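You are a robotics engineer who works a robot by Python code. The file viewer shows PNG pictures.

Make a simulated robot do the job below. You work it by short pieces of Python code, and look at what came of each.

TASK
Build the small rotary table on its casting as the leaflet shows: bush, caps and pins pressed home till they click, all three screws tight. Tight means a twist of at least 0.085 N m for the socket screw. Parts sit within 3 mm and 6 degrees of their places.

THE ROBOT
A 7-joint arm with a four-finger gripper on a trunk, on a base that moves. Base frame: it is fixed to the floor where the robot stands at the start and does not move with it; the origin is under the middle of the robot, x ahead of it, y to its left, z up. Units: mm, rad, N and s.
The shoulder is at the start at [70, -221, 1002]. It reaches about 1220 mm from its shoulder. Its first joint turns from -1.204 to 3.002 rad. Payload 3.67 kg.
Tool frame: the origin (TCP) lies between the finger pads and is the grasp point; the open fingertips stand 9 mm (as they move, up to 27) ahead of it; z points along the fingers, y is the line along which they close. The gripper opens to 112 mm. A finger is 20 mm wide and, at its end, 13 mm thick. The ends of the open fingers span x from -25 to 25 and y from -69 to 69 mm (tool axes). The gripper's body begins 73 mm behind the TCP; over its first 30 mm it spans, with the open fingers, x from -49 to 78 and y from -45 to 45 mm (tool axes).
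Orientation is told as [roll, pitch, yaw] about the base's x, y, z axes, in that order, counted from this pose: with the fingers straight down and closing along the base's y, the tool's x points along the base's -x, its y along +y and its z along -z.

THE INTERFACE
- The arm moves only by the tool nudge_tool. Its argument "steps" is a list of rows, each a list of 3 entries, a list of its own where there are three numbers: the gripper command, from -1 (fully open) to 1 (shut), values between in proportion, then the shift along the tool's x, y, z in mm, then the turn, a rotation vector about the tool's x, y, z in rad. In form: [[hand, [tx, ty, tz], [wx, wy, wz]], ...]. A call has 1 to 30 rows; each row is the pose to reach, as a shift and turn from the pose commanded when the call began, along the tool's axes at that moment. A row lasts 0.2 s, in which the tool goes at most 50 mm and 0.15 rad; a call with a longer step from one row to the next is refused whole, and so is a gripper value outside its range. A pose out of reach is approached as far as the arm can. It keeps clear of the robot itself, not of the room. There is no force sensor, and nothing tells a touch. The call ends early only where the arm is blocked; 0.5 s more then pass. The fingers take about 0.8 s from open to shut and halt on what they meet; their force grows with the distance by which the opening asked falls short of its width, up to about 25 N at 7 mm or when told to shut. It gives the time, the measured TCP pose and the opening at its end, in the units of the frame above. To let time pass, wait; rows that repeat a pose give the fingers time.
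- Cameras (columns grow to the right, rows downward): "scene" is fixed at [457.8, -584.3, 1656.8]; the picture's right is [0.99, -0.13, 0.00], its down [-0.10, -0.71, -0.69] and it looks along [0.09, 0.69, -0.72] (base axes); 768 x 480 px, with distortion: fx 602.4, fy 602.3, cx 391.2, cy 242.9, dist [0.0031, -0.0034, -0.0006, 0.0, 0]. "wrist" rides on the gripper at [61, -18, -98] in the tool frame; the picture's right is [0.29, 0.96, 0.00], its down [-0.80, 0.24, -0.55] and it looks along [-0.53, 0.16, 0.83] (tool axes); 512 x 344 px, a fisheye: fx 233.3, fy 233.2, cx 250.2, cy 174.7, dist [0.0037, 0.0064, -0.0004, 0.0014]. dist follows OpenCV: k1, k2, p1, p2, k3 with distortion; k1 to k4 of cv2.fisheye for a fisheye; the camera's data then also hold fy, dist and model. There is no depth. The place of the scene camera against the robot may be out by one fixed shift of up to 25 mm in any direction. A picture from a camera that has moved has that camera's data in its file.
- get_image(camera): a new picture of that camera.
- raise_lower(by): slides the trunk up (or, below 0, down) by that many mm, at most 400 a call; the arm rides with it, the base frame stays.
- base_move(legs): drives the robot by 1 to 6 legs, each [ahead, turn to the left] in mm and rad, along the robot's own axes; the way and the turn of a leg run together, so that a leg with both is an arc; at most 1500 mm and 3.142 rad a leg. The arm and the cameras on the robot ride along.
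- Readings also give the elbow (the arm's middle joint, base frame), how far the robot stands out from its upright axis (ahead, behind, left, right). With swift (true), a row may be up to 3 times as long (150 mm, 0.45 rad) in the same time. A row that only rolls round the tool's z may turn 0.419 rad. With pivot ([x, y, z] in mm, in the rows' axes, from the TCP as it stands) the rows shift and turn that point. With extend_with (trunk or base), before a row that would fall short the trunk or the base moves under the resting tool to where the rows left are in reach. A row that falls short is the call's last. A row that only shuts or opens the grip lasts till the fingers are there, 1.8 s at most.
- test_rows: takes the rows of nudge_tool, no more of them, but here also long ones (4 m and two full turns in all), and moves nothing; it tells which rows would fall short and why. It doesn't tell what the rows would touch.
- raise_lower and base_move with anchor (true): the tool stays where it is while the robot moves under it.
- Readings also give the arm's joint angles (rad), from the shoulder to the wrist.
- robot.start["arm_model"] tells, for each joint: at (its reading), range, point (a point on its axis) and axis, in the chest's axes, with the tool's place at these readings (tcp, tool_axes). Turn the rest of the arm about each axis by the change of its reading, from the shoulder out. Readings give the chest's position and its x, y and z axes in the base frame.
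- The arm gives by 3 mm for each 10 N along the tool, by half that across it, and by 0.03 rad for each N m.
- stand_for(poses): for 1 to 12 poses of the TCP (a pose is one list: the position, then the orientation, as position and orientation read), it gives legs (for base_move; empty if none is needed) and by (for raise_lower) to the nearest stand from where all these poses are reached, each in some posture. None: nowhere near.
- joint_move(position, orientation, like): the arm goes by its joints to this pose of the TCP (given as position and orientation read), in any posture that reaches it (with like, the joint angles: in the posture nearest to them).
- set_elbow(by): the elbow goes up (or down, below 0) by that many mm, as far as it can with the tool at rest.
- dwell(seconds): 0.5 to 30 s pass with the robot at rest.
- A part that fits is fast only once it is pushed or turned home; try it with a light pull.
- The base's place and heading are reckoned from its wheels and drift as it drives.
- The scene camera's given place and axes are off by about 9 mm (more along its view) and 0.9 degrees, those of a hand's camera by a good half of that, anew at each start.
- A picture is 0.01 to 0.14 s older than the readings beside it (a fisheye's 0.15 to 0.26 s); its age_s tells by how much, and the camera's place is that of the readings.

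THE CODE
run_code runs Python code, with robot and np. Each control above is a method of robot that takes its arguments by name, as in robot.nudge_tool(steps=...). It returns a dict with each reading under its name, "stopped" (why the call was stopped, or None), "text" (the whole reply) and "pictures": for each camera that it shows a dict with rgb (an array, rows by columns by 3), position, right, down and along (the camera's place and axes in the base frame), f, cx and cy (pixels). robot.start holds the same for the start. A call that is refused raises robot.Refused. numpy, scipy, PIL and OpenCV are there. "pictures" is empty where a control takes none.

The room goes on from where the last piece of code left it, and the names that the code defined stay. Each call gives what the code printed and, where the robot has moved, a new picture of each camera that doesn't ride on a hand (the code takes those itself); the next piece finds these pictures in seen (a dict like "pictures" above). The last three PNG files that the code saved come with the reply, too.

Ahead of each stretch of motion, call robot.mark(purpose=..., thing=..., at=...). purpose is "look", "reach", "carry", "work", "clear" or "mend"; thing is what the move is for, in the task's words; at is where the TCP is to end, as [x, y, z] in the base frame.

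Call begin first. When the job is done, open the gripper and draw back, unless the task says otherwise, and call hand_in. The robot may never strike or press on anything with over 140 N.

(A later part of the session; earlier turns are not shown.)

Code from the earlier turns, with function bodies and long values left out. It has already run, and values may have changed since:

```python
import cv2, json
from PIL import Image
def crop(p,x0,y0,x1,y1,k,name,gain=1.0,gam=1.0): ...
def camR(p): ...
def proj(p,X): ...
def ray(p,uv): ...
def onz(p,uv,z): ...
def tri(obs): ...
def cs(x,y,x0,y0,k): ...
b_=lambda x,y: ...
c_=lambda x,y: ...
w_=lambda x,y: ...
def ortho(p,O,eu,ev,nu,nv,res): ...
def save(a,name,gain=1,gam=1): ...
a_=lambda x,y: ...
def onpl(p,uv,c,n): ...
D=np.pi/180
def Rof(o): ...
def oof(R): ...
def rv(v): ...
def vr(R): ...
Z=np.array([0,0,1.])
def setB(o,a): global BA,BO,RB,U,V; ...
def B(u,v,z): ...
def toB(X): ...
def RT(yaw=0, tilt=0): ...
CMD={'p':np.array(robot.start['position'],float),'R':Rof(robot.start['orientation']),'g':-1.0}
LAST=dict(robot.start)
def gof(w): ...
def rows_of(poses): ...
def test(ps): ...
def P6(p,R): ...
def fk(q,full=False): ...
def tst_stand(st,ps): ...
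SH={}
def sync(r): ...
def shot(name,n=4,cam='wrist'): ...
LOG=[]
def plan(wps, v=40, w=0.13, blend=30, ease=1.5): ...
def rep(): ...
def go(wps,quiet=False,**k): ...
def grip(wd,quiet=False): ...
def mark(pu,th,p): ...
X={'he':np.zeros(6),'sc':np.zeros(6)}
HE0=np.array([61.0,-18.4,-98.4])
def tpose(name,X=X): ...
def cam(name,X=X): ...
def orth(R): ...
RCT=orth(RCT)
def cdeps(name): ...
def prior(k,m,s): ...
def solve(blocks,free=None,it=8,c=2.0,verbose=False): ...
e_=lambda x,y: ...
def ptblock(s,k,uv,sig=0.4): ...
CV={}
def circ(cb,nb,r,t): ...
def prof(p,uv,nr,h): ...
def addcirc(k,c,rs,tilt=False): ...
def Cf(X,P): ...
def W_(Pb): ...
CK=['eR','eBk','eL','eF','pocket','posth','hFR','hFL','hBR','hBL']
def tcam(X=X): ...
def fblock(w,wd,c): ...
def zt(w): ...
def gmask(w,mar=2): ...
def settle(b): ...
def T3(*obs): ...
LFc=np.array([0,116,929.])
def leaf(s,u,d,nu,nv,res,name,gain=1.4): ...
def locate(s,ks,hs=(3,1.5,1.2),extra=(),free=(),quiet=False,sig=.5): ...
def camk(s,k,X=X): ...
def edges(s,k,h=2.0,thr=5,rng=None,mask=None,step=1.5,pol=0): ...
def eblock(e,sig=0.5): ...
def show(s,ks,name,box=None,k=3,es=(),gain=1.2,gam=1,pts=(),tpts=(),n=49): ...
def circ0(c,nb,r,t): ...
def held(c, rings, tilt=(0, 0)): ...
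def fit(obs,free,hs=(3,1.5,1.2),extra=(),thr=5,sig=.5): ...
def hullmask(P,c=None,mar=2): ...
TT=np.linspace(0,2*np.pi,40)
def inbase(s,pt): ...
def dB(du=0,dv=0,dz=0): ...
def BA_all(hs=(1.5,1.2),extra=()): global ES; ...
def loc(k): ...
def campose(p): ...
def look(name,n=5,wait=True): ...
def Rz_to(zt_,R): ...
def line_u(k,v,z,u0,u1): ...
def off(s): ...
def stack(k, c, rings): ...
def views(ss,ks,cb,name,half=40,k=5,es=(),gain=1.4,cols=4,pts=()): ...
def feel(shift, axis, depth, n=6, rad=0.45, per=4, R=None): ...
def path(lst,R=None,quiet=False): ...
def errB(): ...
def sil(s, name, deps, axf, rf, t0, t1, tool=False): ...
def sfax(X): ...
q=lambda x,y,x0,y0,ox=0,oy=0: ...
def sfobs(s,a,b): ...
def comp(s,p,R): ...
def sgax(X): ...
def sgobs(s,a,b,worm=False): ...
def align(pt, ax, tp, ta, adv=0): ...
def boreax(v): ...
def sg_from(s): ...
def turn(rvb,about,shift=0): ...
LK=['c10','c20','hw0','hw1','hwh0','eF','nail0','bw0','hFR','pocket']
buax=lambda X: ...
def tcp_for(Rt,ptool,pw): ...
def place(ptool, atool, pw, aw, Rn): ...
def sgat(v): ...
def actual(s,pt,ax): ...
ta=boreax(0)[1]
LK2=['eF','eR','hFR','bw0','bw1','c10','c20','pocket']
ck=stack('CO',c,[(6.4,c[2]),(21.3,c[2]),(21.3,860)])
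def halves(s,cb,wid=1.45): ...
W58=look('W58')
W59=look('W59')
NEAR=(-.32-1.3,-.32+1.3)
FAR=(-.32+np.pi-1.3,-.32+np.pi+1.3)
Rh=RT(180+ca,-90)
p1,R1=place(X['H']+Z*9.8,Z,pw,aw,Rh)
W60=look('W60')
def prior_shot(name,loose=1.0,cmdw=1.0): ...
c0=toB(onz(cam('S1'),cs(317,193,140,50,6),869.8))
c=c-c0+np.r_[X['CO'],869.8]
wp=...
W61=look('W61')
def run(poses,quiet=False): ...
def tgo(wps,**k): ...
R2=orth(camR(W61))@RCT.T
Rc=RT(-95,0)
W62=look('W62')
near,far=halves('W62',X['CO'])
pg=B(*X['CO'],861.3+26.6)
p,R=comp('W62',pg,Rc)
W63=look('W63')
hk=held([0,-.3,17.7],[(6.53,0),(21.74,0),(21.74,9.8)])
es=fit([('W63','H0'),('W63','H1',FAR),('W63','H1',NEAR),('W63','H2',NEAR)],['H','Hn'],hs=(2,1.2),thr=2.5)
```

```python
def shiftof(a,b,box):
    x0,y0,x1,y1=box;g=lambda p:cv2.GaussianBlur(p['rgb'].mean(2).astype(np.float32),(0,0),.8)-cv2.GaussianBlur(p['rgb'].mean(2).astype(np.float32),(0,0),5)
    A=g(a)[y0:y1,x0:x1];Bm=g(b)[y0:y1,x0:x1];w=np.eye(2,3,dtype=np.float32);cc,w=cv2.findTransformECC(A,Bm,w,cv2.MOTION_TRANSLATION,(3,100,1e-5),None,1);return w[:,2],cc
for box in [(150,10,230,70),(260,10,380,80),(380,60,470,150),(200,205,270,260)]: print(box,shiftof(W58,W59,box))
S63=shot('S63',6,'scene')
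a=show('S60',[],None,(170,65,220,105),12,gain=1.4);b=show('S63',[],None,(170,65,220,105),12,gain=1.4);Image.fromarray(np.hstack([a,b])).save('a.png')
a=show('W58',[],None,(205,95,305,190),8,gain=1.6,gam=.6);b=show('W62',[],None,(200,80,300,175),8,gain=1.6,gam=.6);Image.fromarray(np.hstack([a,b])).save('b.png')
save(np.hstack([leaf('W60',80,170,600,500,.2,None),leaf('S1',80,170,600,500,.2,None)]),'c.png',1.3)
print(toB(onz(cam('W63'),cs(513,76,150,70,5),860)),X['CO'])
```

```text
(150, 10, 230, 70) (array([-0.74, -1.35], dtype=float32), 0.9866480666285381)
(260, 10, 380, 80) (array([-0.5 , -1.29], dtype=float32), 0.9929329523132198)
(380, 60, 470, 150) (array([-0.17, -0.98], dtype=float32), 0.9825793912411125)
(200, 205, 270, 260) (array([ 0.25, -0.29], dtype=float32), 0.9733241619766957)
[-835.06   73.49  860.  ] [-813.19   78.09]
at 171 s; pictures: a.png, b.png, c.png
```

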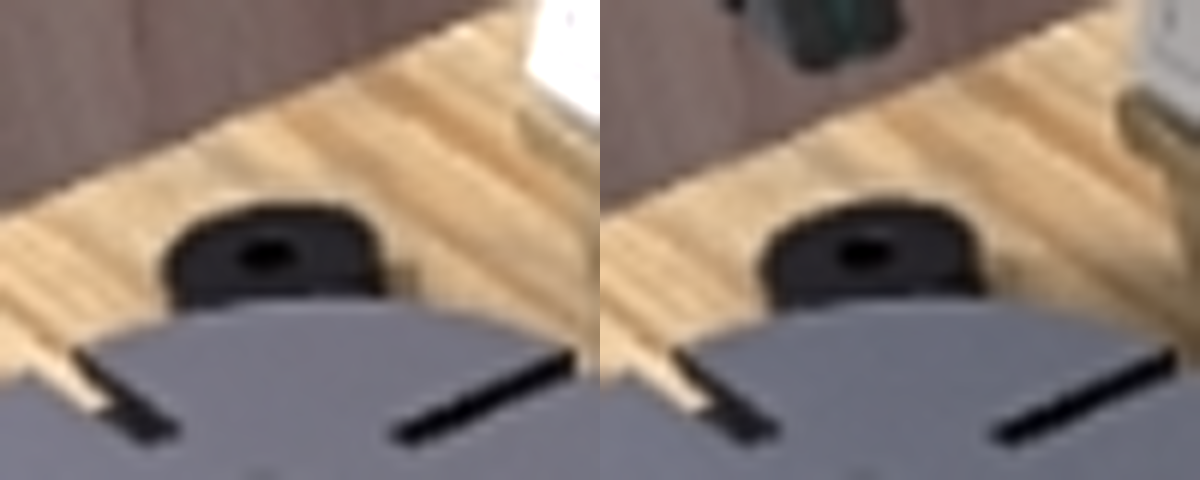

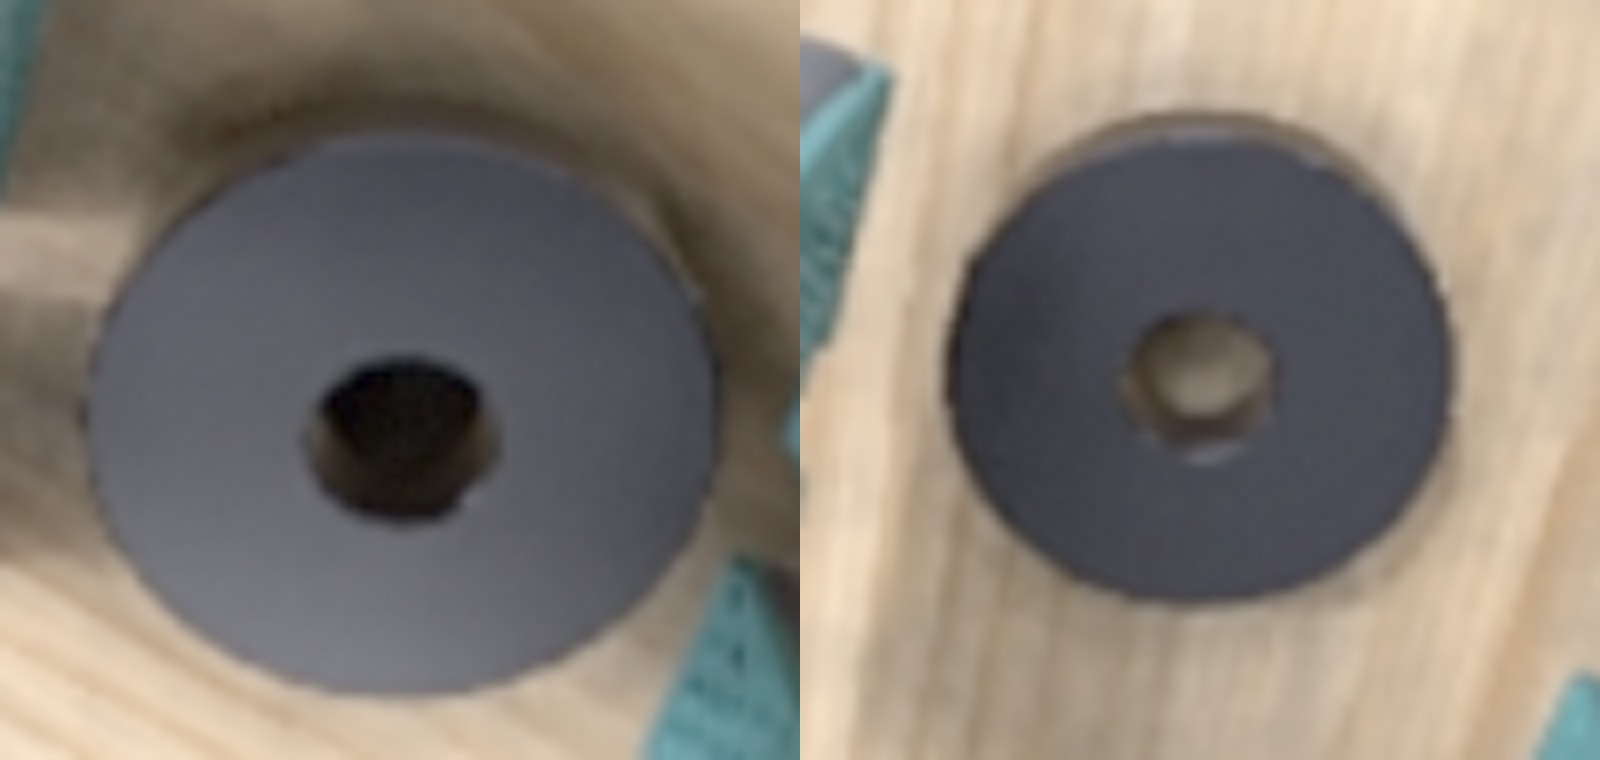

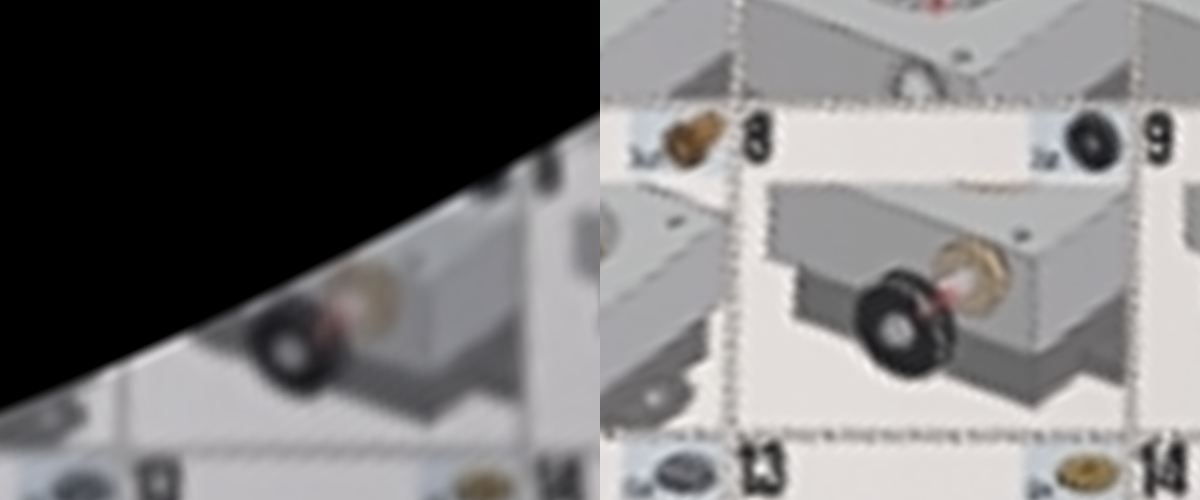

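```python
mark('mend','black collar',dB(0,0,-59))
pg=B(*X['CO'],862.2+26.6)
go([(dB(1,0,-25),None,58,10),(dB(1.3,0,-58.6),None,None,15)],blend=5);W64=look('W64',3)
near,far=halves('W64',X['CO'])
es=fit([('W64','CO_1',far),('W64','CO_1',near),('W64','CO_0')],['TW64'],hs=(3,2,1.2),thr=2.5,extra=[W64['prior']]);print(toB(tpose('W64')[0]),X['CO'])
grip(30);W65=look('W65',2)
go([(dB(0,0,10),None)],v=5)
fr=[]
for i in range(6):
    r=robot.get_image(camera='wrist');fr.append(r['pictures']['wrist']['rgb'].astype(np.float32))
    if i in(2,4): LAST.update(robot.dwell(seconds=.5));print(LAST['t'],LAST['opening'])
ims=[W65['rgb']]+[fr[i] for i in (0,1,2,3,5)]
ims=[cv2.resize(a[80:210,180:330],None,fx=3.5,fy=3.5,interpolation=cv2.INTER_CUBIC) for a in ims]
save(np.vstack([np.hstack(ims[:3]),np.hstack(ims[3:])]),'a.png',1.5,.7)
```

```text
t 173.1 cmd [-811.79   77.22  887.82] err [-0.8   0.24  1.38] mrad [-1. -1.  8.] open 57.6 q [ 1.91 -0.35  0.55  0.94 -0.48 -1.03  2.51]
fit res 0.216 {'TW64': ([0.21, 0.82, 1.91, -0.97, -0.22, 7.33], [0.09, 0.07, 0.18, 1.34, 1.34, 1.36])}
[-812.31   77.89  889.73] [-813.19   78.09]
t 174.2 cmd [-811.79   77.22  887.82] err [-0.62  0.48  1.18] mrad [-1. -1.  8.] open 41.5 q [ 1.91 -0.35  0.55  0.94 -0.48 -1.03  2.51]
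t 176.0 cmd [-811.79   77.22  897.82] err [-2.59  0.88  2.88] mrad [-1. -1.  8.] open 41.5 q [ 1.92 -0.35  0.55  0.95 -0.47 -1.03  2.51]
176.5 41.5
177.0 41.5
at 177 s; pictures: scene, a.png
```

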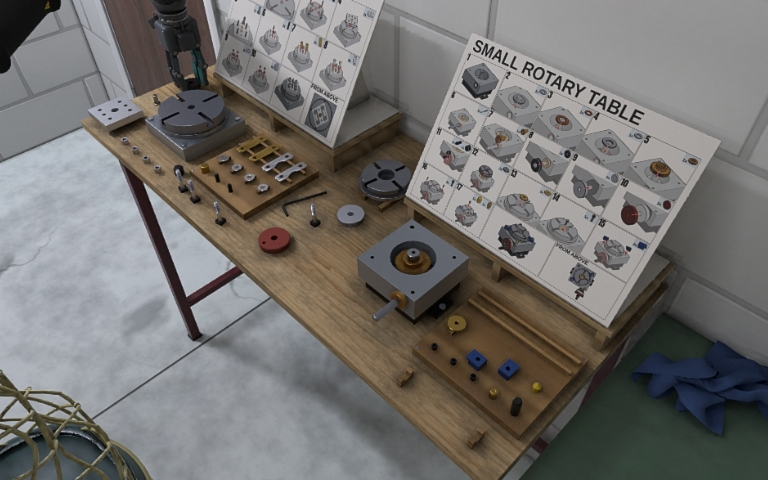

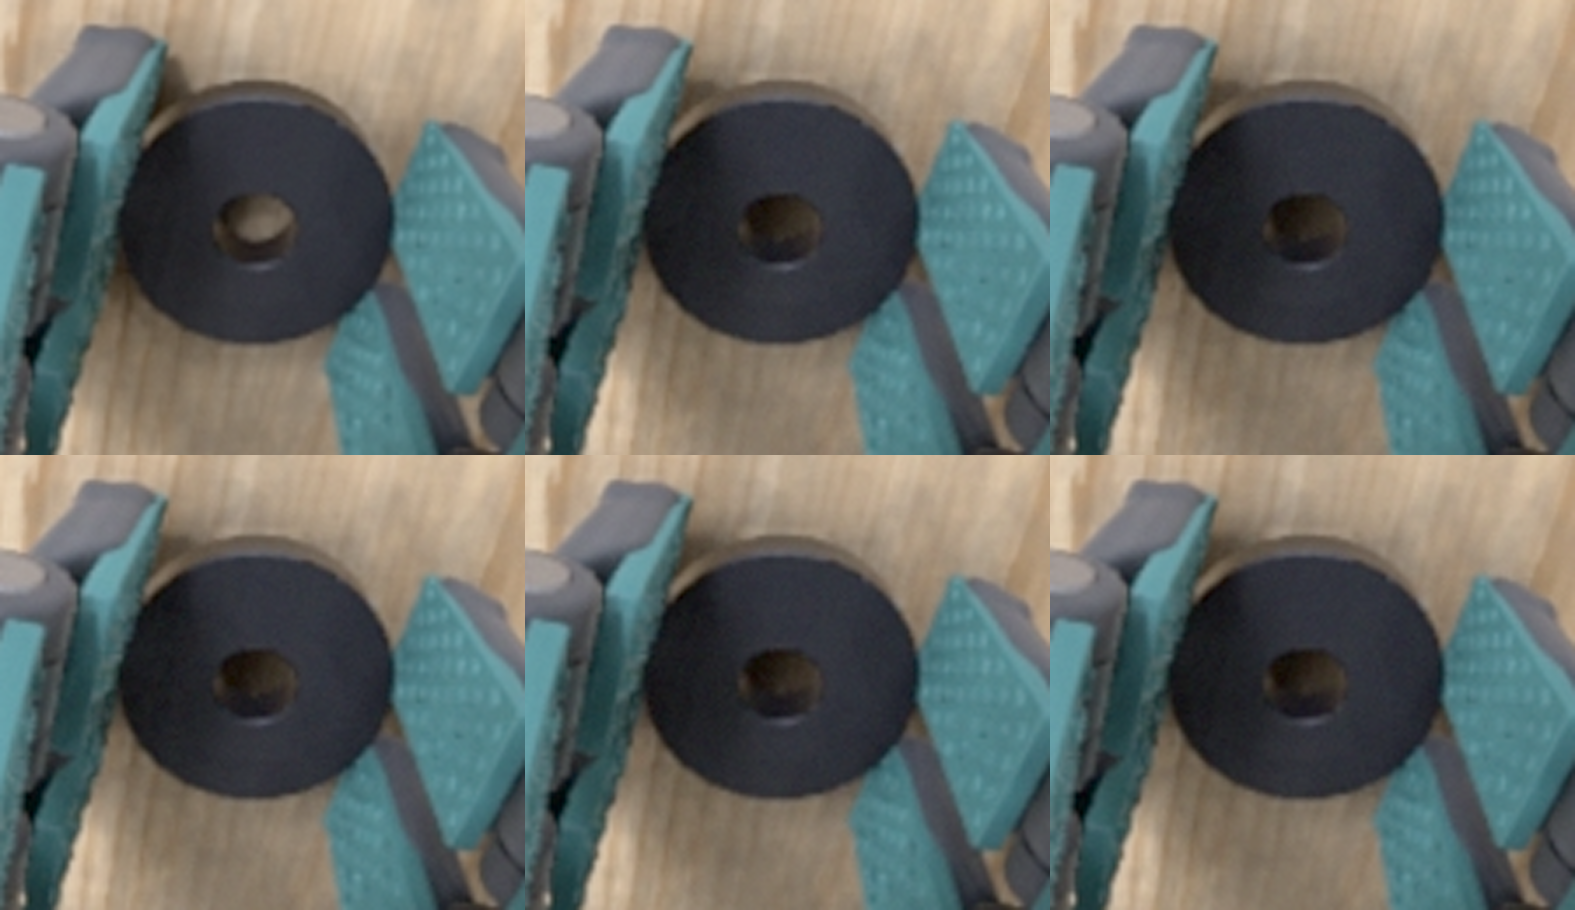

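```python
def heldfit(s,tilt=False,hs=(2,1.2)):
    SH[s]['tmask']=gmask(SH[s]['open'],1)
    return fit([(s,'H0'),(s,'H1',FAR),(s,'H1',NEAR),(s,'H2',NEAR)],['H','Hn'] if tilt else ['H'],hs=hs,thr=2.5)
hk=held([0,-.3,20],[(6.53,0),(21.74,0),(21.74,9.8)]);heldfit('W65')
mark('carry','black collar',p1+V*58)
go([(dB(0,0,45),None)],v=10,ease=2.5);W66=look('W66',3);heldfit('W66')
```

```text
fit res 0.199 {'H': ([1.0, -0.37, 19.92], [0.07, 0.06, 0.19])}
t 178.7 cmd [-811.79   77.22  942.82] err [-2.   -0.47  1.98] mrad [-1. -1.  8.] open 41.5 q [ 1.98 -0.34  0.58  0.96 -0.47 -1.07  2.51]
fit res 0.163 {'H': ([0.96, -0.28, 20.08], [0.06, 0.05, 0.16])}
at 179 s; pictures: scene
```

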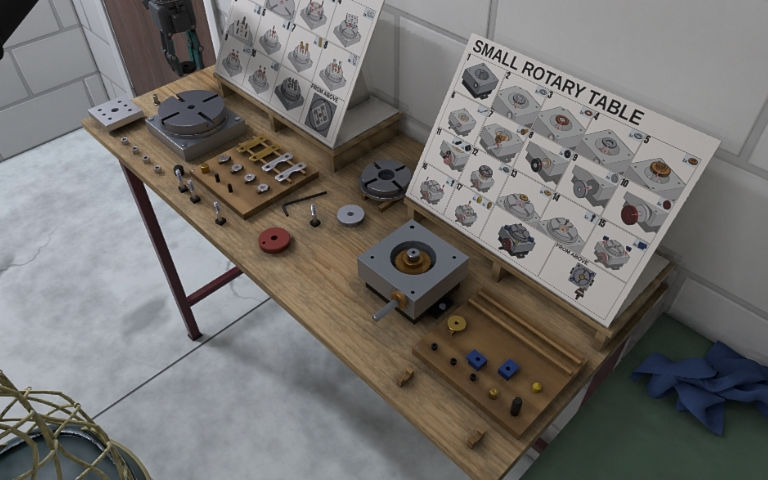

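```python
pw,aw=sgat(-131);p1,R1=place(X['H']+Z*9.8,Z,pw,aw,Rh)
def tiltv(R,deg): return rv(U*deg*D)@R
leg1=[(B(-805,72,995),Rc,None,14),(B(-600,-10,1010),tiltv(RT(-105,0),15)),(B(-150,-115,985),tiltv(RT(-150,0),40))]
leg2=[(B(10,-175,950),tiltv(RT(-175,0),75)),(p1-V*20,R1),(p1,R1,None,8)]
ps=plan(leg1+leg2,v=30,w=.1);print(len(ps),test([ps[i][:2] for i in np.linspace(0,len(ps)-1,30).round().astype(int)]))
print(len(plan(leg1,v=32,w=.1,ease=3,blend=40)))
```

```text
40 every row is in reach
28
at 179 s; pictures: scene
```

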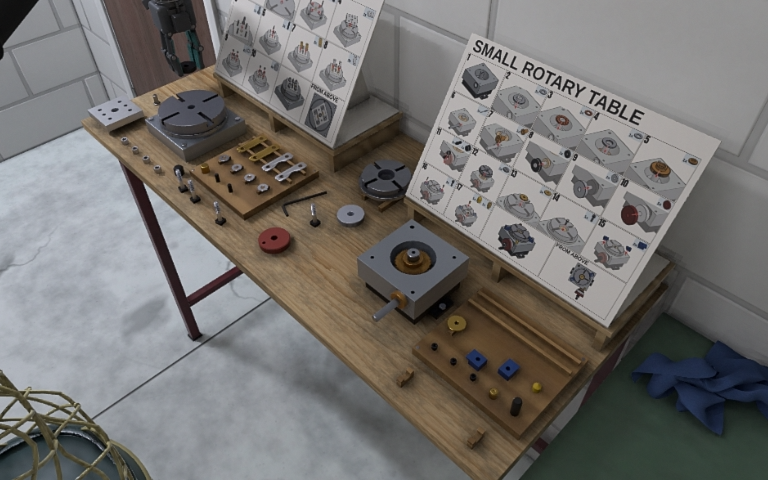

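```python
tgo(leg1,v=32,w=.1,ease=3,blend=40)
if LAST['opening']>40:
    tgo(leg2,v=22,w=.09,ease=2.5,blend=25)
W67=look('W67');S67=shot('S67',5,'scene');rep();heldfit('W67')
show('W67',CK+hk,'a.png',gain=1.4,n=25);show('S67',['sgend'],'b.png',(315,270,425,360),8,gain=1.6,n=25)
```

```text
t 185.6 cmd [-150. -115.  985.] err [-0.07  4.66 -0.4 ] mrad [1. 1. 3.] open 41.5 q [ 2.62  0.26 -0.28  2.41 -0.25  0.52  2.56]
t 189.9 cmd [  37.87 -160.88  920.52] err [-2.24  5.59 -0.72] mrad [-3.  7.  2.] open 41.5 q [ 2.71  1.2  -0.62  2.24 -1.02  1.3   2.68]
t 190.4 cmd [  37.87 -160.88  920.52] err [-0.19  5.12  0.58] mrad [-2.  3.  1.] open 41.5 q [ 2.71  1.2  -0.62  2.24 -1.02  1.3   2.68]
fit res 0.197 {'H': ([0.72, -0.29, 20.28], [0.08, 0.06, 0.17])}
at 190 s; pictures: scene, a.png, b.png
```

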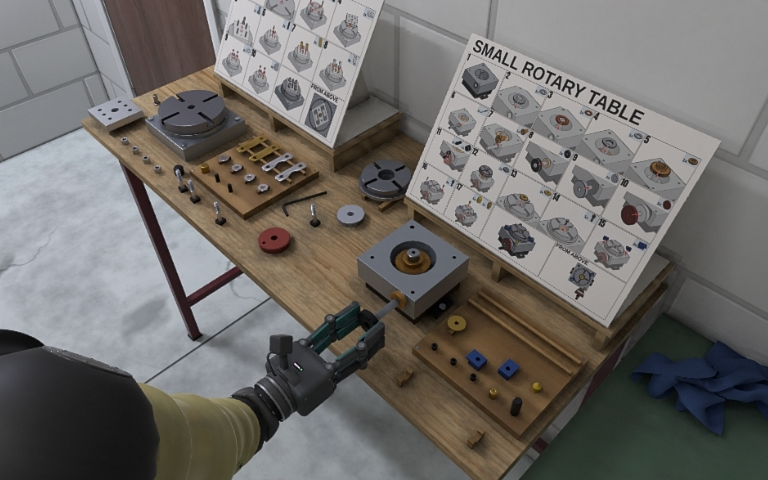

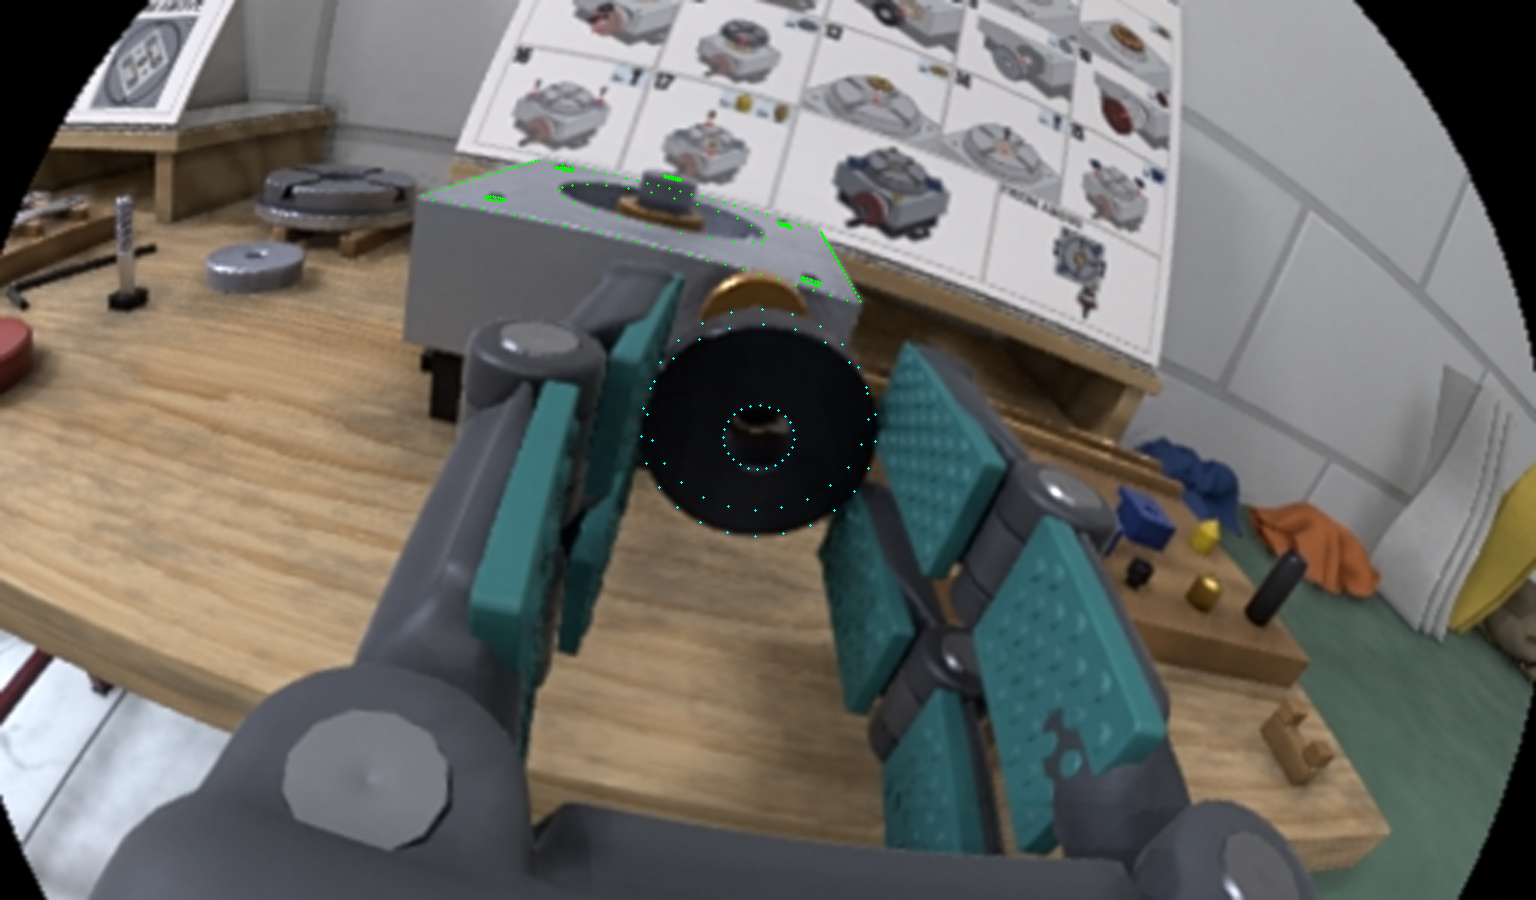

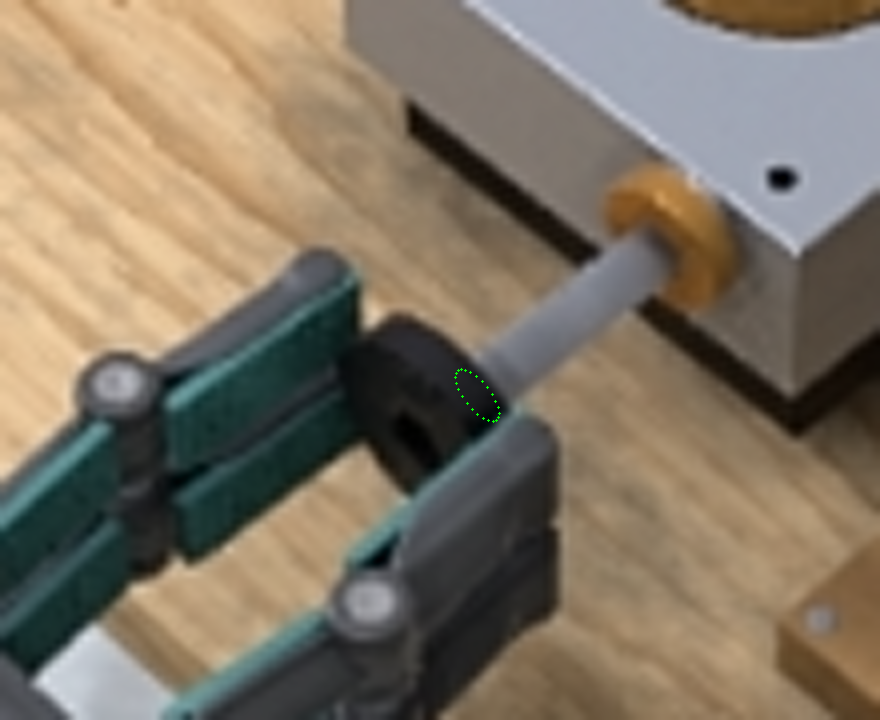

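```python
CV['bfl']=(['bfl'],lambda X,t:circ([X['bfl'][0],X['bfl'][1],X['bfl'][2]],[0,1,0],X['bfl'][3],t),True);X['bfl']=np.array([37.4,-72.3,921.7,14.8])
for nm,(su,sv) in dict(vFL=(-1,-1),vFR=(1,-1)).items():
    CV[nm]=(['C','Cd'],lambda X,t,su=su,sv=sv:W_(Cf(X,np.stack([su*X['Cd'][0 if su>0 else 2]+0*t,sv*X['Cd'][3]+0*t,-3-38*t],1))),False)
LH=['eF','eL','eR','pocket','hFL','hFR','vFL','dial0','c20']
W60['hmask']=gmask(33,1);X['TW60']=np.r_[V*1,0,0,0,0,0,0][:6]*0
es0=locate('W60',LH,hs=(3,2,1.2))
X['SE']=np.array([37.5,-122.3,921.6,5.6]);CV['se']=(['SE'],lambda X,t:circ(X['SE'][:3],[0,1,0],X['SE'][3],t),True)
e1=fit([('W60','se',(-.1,np.pi+.1))],['SE'],hs=(2,1.2),extra=[prior('SE',[37.5,-122.3,921.6,5.6],[2,.05,2,.5])])
e3=fit([('W60','bfl',(.3,np.pi-.3))],['bfl'],hs=(2,1.2),extra=[prior('bfl',[37.4,-72.3,921.7,14.8],[2,.1,2,.3])])
W67['hmask']=gmask(41.5,1)|hullmask(np.r_[CV['H1'][1](X,TT),CV['H2'][1](X,TT)])
es=locate('W67',LH,hs=(3,2,1.2))
print('collar front',inbase('W67',X['H']+Z*9.8),(tpose('W67')[1]@Z)@RB*1000)
show('W60',['se','bfl'],'a.png',(120,40,300,160),7,es=es0+e1+e3,gain=1.5,n=25);show('W67',['se','H0'],'b.png',(225,120,280,170),12,gain=4,gam=.7,n=25)
```

```text
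W60 tcp [  37.99 -156.79  921.94] d [0.02 1.44 0.58] mrad [-7.56 -0.3  -2.53] sd [0.23 0.26 0.12 0.59 0.94 1.23] res 0.27556840832598783
fit res 0.378 {'SE': ([37.05, -122.3, 921.87, 5.66], [0.24, 0.05, 0.45, 0.38])}
fit res 0.091 {'bfl': ([38.31, -72.3, 920.87, 14.85], [0.45, 0.1, 0.37, 0.29])}
W67 tcp [  37.2  -157.28  921.84] d [-0.67  3.59  1.32] mrad [-11.93   2.99  -0.59] sd [0.23 0.25 0.12 0.59 0.94 1.24] res 0.2950979220752384
collar front [  36.86 -127.2   922.26] [ -1.72 999.95  -9.92]
at 190 s; pictures: a.png, b.png
```

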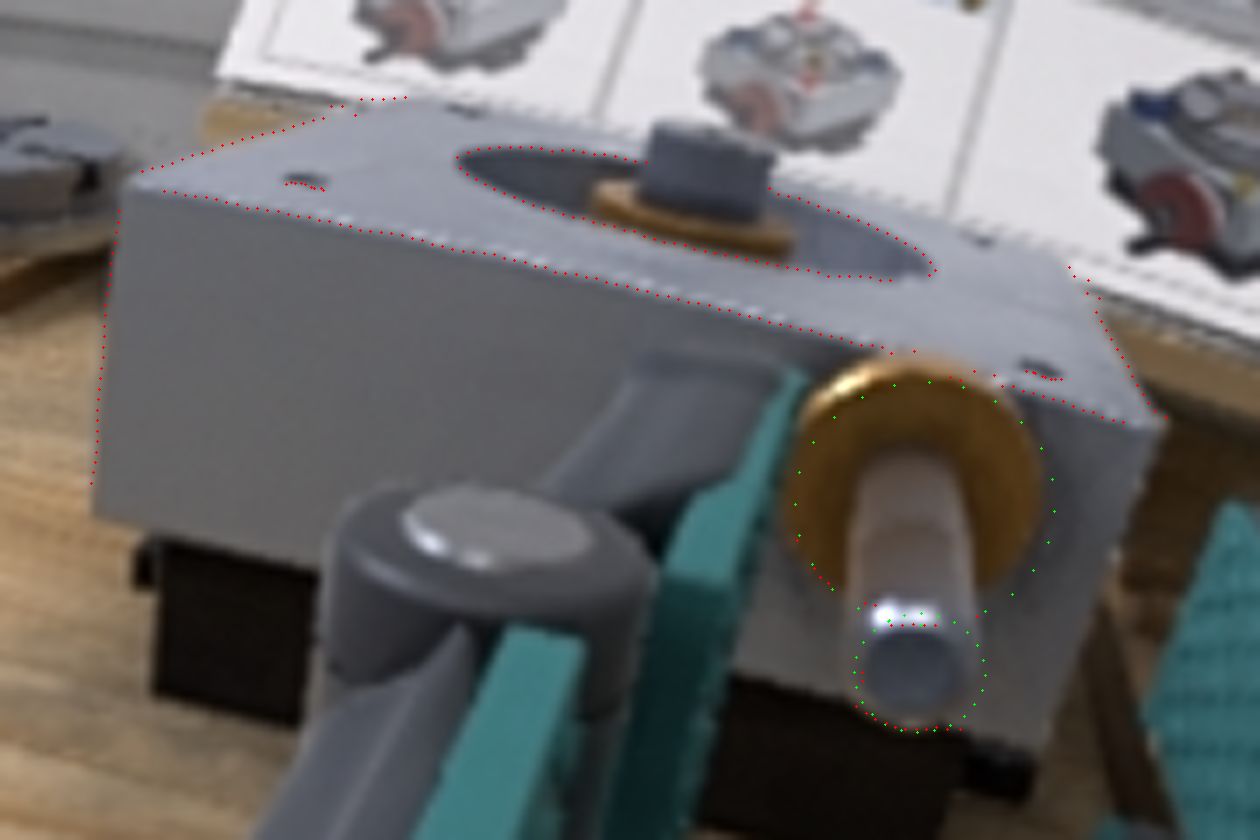

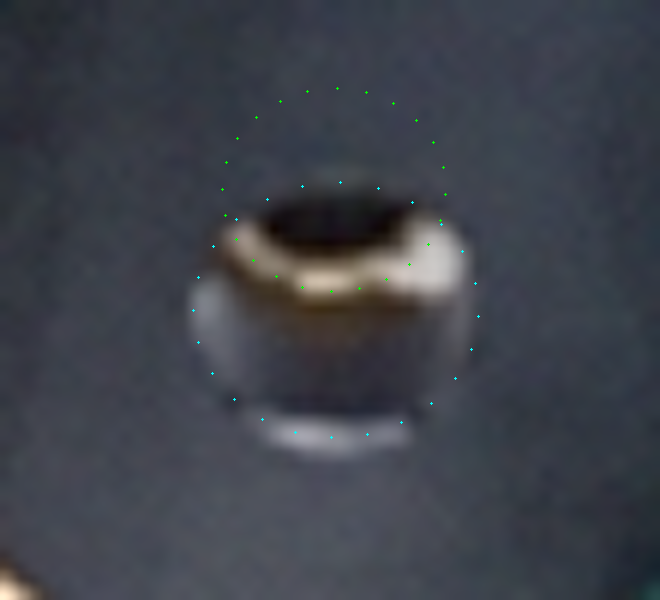

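```python
# take up the small offset that my record of the commanded pose got after the short move
CMD['p']=CMD['p']+V*3.0;CMD['R']=rv(Z*.003)@CMD['R']
mark('work','black collar',CMD['p']+ta*55)
go([(dB(-.15,0,-.1)+ta*8.5,None)],v=2.5,ease=1);W68=look('W68');W68['hmask']=W67['hmask'];X['TW68']=X['TW67']-np.r_[V*3,0,0,3]
es=locate('W68',LH,hs=(3,2,1.2));rep()
print('collar front',inbase('W68',X['H']+Z*9.8));heldfit('W68',True)
show('W68',['se','H0'],'b.png',(225,120,280,170),10,gain=4,gam=.7,n=25)
```

```text
t 191.6 cmd [  37.7  -149.38  920.42] err [-0.96  1.85  0.28] mrad [-2.  3. -2.] open 41.5 q [ 2.7   1.21 -0.6   2.23 -1.02  1.28  2.67]
W68 tcp [  36.74 -148.8   921.22] d [-0.96  0.58  0.8 ] mrad [-11.85   3.04  -3.23] sd [0.22 0.25 0.11 0.57 0.92 1.23] res 0.2807895049436624
t 192.1 cmd [  37.7  -149.38  920.42] err [-0.88  1.78  0.28] mrad [-2.  3. -2.] open 41.5 q [ 2.7   1.21 -0.6   2.23 -1.02  1.28  2.67]
collar front [  36.39 -118.71  921.65]
fit res 0.159 {'H': ([1.04, -0.35, 19.14], [0.1, 0.08, 0.28]), 'Hn': ([3.11, -2.25], [0.66, 0.77])}
at 192 s; pictures: scene, b.png
```

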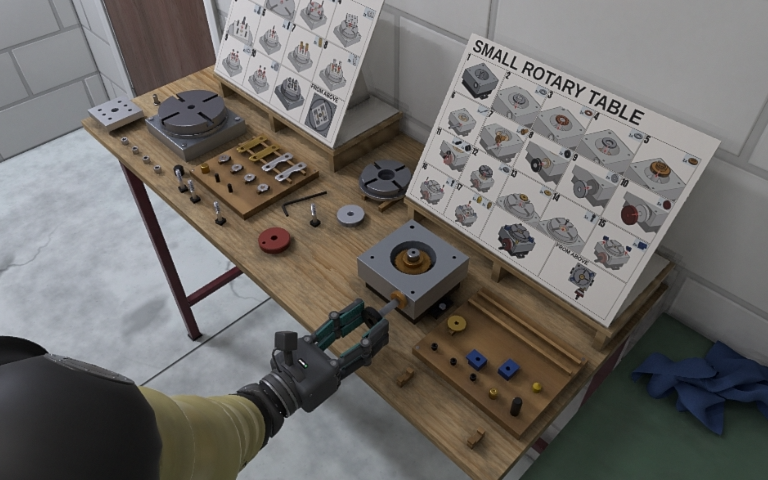

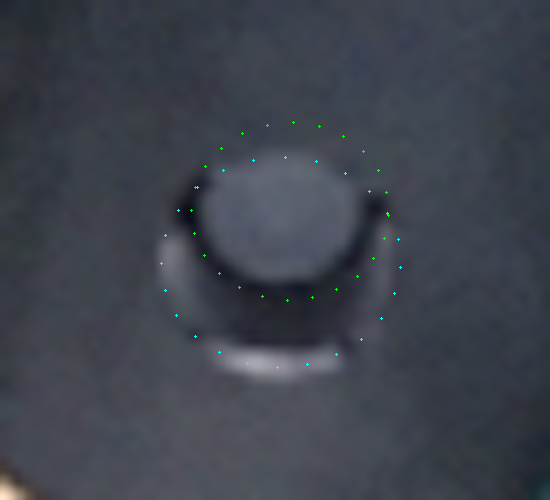

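```python
go([(CMD['p']+ta*40,None),(CMD['p']+ta*48.2,None,None,4)],v=10,blend=0.1);W69=look('W69');W69['hmask']=W67['hmask'];X['TW69']=X['TW68']-np.r_[V*1.5,0,0,0]
es=locate('W69',LH,hs=(3,2,1.2));rep();heldfit('W69')
print('collar front',inbase('W69',X['H']+Z*9.8));S69=shot('S69',4,'scene')
show('W69',['se','H0'],'a.png',gain=1.5,n=25);show('S69',['sgend'],'b.png',(335,265,425,345),8,gain=1.6,n=25)
```

```text
t 193.8 cmd [  37.58 -101.18  920.42] err [-0.81 -0.83 -0.12] mrad [-2.  3. -3.] open 41.5 q [ 2.67  1.26 -0.46  2.16 -0.98  1.17  2.63]
W69 tcp [  37.23 -103.16  920.9 ] d [-0.35 -1.98  0.48] mrad [-11.95   3.13  -4.61] sd [0.14 0.16 0.07 0.53 0.75 1.05] res 0.28110415699231583
t 194.3 cmd [  37.58 -101.18  920.42] err [-0.81 -0.83 -0.12] mrad [-1.  5. -1.] open 41.5 q [ 2.67  1.26 -0.46  2.16 -0.98  1.17  2.63]
fit res 0.188 {'H': ([0.89, -0.28, 19.59], [0.09, 0.07, 0.27])}
collar front [ 36.94 -73.76 921.49]
at 194 s; pictures: scene, a.png, b.png
```

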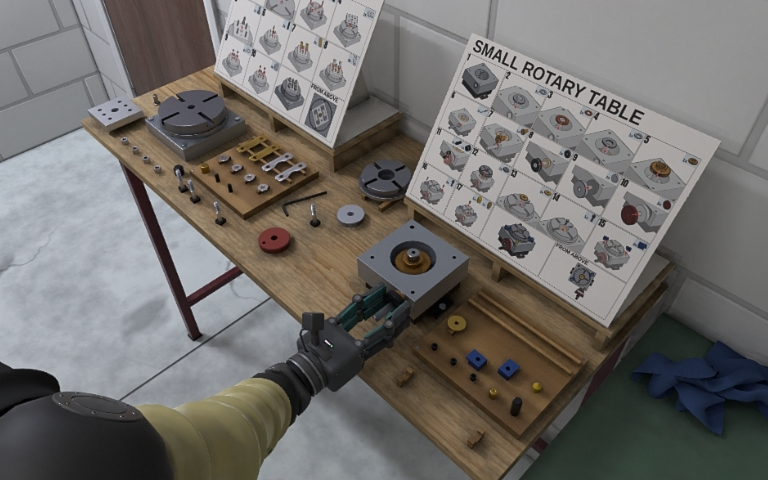

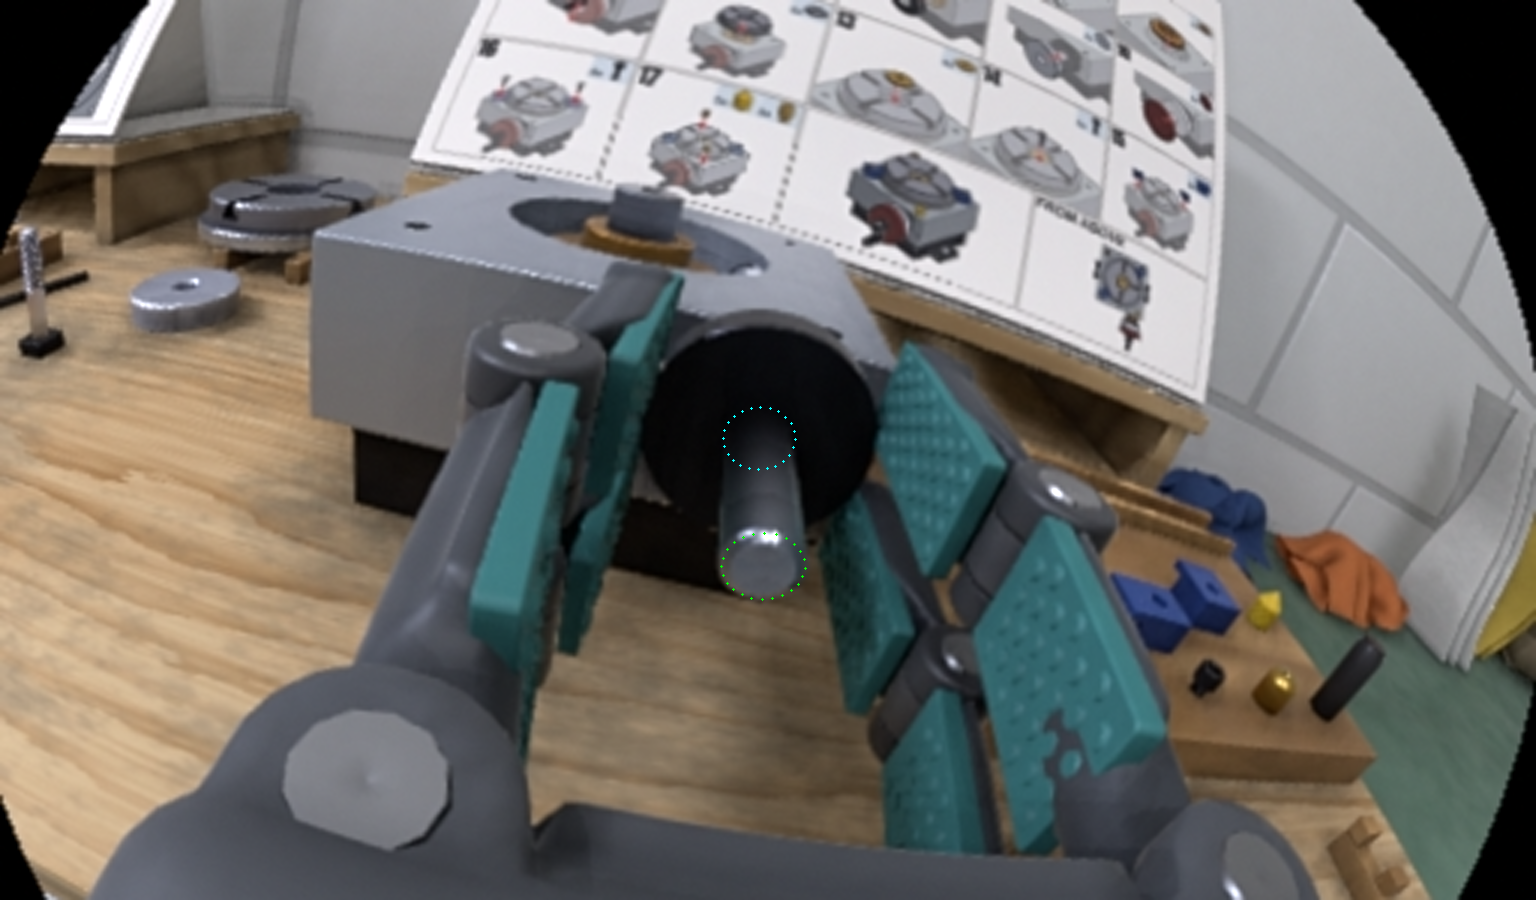

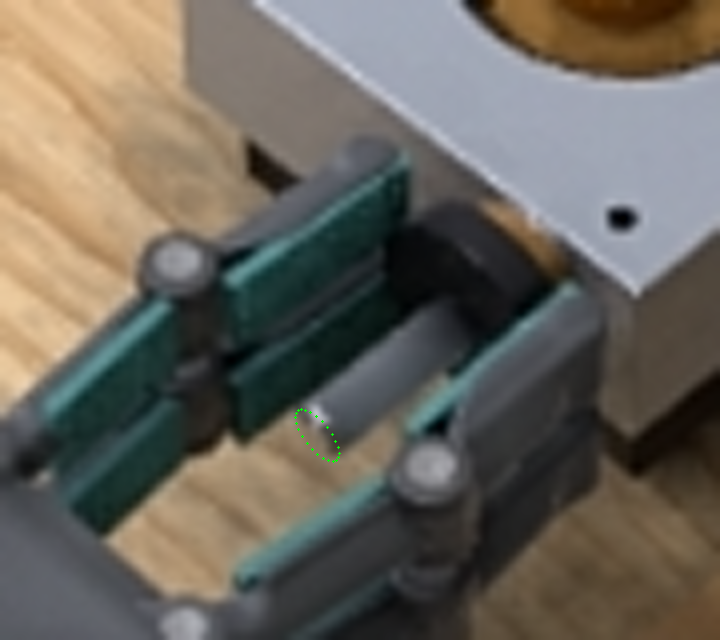

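```python
import inspect
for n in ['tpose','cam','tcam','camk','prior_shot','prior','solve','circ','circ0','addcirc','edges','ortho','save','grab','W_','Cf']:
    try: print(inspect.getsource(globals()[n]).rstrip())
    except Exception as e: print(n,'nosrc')
print(X['he'],tcam()['position'],LFc,LH,CK,LK,LK2)
print(list(SH.keys()))
show('S69',[],'a.png',k=2)
```

```text
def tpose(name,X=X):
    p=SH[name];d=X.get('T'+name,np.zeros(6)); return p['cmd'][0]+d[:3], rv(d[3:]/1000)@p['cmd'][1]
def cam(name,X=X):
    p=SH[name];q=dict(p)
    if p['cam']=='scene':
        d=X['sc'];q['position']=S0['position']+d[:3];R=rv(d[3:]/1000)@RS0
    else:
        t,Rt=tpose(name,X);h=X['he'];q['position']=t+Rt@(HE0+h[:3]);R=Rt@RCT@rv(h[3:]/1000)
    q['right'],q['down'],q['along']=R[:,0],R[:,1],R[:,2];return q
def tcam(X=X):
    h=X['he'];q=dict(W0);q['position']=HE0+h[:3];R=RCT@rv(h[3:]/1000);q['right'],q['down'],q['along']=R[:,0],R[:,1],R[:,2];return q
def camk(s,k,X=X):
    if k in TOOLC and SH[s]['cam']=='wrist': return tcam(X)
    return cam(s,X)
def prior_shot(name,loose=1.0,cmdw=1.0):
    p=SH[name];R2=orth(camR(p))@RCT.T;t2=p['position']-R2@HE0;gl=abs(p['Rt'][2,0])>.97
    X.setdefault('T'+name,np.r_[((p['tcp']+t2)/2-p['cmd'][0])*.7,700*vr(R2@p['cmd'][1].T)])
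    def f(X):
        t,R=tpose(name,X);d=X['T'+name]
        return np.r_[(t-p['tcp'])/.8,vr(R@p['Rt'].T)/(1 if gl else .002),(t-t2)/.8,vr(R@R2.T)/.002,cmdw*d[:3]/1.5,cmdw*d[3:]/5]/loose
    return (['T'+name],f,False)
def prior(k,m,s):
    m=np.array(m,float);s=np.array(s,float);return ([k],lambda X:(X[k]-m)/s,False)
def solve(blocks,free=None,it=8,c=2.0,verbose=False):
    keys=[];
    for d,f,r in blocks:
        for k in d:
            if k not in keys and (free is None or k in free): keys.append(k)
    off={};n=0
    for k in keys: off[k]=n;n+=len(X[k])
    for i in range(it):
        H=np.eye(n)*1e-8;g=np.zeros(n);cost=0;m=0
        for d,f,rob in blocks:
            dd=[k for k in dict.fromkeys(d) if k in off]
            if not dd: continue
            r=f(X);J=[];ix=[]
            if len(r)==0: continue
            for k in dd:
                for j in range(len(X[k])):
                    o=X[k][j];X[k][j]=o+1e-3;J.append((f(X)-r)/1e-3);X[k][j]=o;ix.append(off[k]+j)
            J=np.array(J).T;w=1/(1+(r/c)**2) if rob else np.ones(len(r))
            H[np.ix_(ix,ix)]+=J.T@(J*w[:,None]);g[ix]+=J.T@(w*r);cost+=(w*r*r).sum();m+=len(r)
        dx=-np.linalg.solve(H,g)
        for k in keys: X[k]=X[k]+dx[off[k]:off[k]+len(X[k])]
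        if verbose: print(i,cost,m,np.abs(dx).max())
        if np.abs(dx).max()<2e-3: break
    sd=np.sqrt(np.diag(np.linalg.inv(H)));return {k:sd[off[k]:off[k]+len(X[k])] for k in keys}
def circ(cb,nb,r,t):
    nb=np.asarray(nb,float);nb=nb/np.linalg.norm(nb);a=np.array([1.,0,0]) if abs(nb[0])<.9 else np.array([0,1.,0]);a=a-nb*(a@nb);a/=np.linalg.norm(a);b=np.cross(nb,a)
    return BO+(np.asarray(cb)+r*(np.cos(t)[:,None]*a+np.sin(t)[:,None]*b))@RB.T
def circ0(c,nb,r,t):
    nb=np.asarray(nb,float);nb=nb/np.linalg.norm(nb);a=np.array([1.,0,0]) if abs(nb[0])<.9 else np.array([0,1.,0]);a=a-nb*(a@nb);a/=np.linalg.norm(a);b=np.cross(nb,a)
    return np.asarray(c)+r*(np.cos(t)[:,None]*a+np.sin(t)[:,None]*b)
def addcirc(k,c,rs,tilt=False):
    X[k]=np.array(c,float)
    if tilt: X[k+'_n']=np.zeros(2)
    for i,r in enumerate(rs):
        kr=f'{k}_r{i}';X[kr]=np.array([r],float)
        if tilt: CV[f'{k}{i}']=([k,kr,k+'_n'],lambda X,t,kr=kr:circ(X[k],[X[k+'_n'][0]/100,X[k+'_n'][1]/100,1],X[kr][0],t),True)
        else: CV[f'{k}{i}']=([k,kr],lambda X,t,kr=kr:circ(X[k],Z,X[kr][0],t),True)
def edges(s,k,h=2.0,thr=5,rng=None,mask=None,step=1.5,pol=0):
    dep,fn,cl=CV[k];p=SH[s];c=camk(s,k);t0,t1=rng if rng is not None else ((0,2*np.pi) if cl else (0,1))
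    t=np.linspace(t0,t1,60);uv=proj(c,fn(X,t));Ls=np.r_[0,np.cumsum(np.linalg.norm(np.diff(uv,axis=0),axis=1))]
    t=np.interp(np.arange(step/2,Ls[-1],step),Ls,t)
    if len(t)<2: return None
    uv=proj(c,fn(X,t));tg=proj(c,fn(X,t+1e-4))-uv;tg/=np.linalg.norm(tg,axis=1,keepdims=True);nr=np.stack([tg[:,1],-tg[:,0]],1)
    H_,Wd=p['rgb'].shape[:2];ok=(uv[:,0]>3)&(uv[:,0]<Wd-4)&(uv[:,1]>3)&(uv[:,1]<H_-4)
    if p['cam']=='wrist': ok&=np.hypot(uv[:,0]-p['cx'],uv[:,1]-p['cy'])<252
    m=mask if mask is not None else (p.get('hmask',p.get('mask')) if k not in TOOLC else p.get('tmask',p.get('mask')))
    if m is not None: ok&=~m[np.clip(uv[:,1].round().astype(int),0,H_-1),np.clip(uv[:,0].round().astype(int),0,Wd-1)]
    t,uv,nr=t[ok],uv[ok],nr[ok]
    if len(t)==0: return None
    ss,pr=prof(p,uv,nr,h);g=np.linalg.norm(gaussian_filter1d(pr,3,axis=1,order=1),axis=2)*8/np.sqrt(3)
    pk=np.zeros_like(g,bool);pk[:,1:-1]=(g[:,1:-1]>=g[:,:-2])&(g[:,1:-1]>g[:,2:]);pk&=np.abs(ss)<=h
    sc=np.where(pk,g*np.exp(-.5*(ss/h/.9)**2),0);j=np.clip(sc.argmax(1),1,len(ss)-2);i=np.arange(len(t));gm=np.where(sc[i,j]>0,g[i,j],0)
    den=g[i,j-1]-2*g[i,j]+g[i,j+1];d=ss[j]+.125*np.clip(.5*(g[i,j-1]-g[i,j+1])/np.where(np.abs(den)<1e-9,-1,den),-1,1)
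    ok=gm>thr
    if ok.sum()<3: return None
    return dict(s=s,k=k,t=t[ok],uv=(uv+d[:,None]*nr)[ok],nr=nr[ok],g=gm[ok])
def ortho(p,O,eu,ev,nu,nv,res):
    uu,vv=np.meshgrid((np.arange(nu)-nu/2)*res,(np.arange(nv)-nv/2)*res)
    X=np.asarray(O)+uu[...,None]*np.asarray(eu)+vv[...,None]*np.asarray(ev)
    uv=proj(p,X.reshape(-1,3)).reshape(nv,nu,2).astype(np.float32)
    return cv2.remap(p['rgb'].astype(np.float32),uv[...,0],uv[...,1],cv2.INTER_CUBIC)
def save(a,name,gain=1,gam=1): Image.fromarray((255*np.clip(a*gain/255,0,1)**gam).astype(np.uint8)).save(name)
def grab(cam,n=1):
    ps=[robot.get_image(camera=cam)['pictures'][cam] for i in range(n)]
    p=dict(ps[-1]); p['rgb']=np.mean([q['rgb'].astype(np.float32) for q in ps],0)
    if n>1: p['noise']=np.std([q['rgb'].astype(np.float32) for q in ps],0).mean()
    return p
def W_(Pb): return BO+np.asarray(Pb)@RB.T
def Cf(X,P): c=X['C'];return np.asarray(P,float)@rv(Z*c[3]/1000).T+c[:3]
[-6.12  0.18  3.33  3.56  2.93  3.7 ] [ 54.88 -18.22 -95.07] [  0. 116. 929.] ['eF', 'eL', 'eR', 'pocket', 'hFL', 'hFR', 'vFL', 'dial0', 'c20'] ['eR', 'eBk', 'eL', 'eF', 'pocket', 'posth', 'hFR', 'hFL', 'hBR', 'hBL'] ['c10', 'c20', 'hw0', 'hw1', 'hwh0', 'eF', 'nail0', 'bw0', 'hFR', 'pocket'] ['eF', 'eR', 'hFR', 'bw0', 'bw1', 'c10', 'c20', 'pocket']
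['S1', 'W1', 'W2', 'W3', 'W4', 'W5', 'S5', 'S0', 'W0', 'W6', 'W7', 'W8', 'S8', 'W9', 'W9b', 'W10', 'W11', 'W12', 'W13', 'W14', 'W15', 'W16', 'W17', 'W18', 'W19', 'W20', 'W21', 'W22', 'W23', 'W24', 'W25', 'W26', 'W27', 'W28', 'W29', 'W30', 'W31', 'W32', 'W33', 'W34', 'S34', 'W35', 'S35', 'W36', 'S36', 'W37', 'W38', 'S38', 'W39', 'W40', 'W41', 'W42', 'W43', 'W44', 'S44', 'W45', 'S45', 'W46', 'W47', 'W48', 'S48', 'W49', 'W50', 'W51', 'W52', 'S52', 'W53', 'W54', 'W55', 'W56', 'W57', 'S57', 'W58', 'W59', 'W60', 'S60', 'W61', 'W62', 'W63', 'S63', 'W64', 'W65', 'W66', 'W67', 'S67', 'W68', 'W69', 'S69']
at 194 s; pictures: a.png
```

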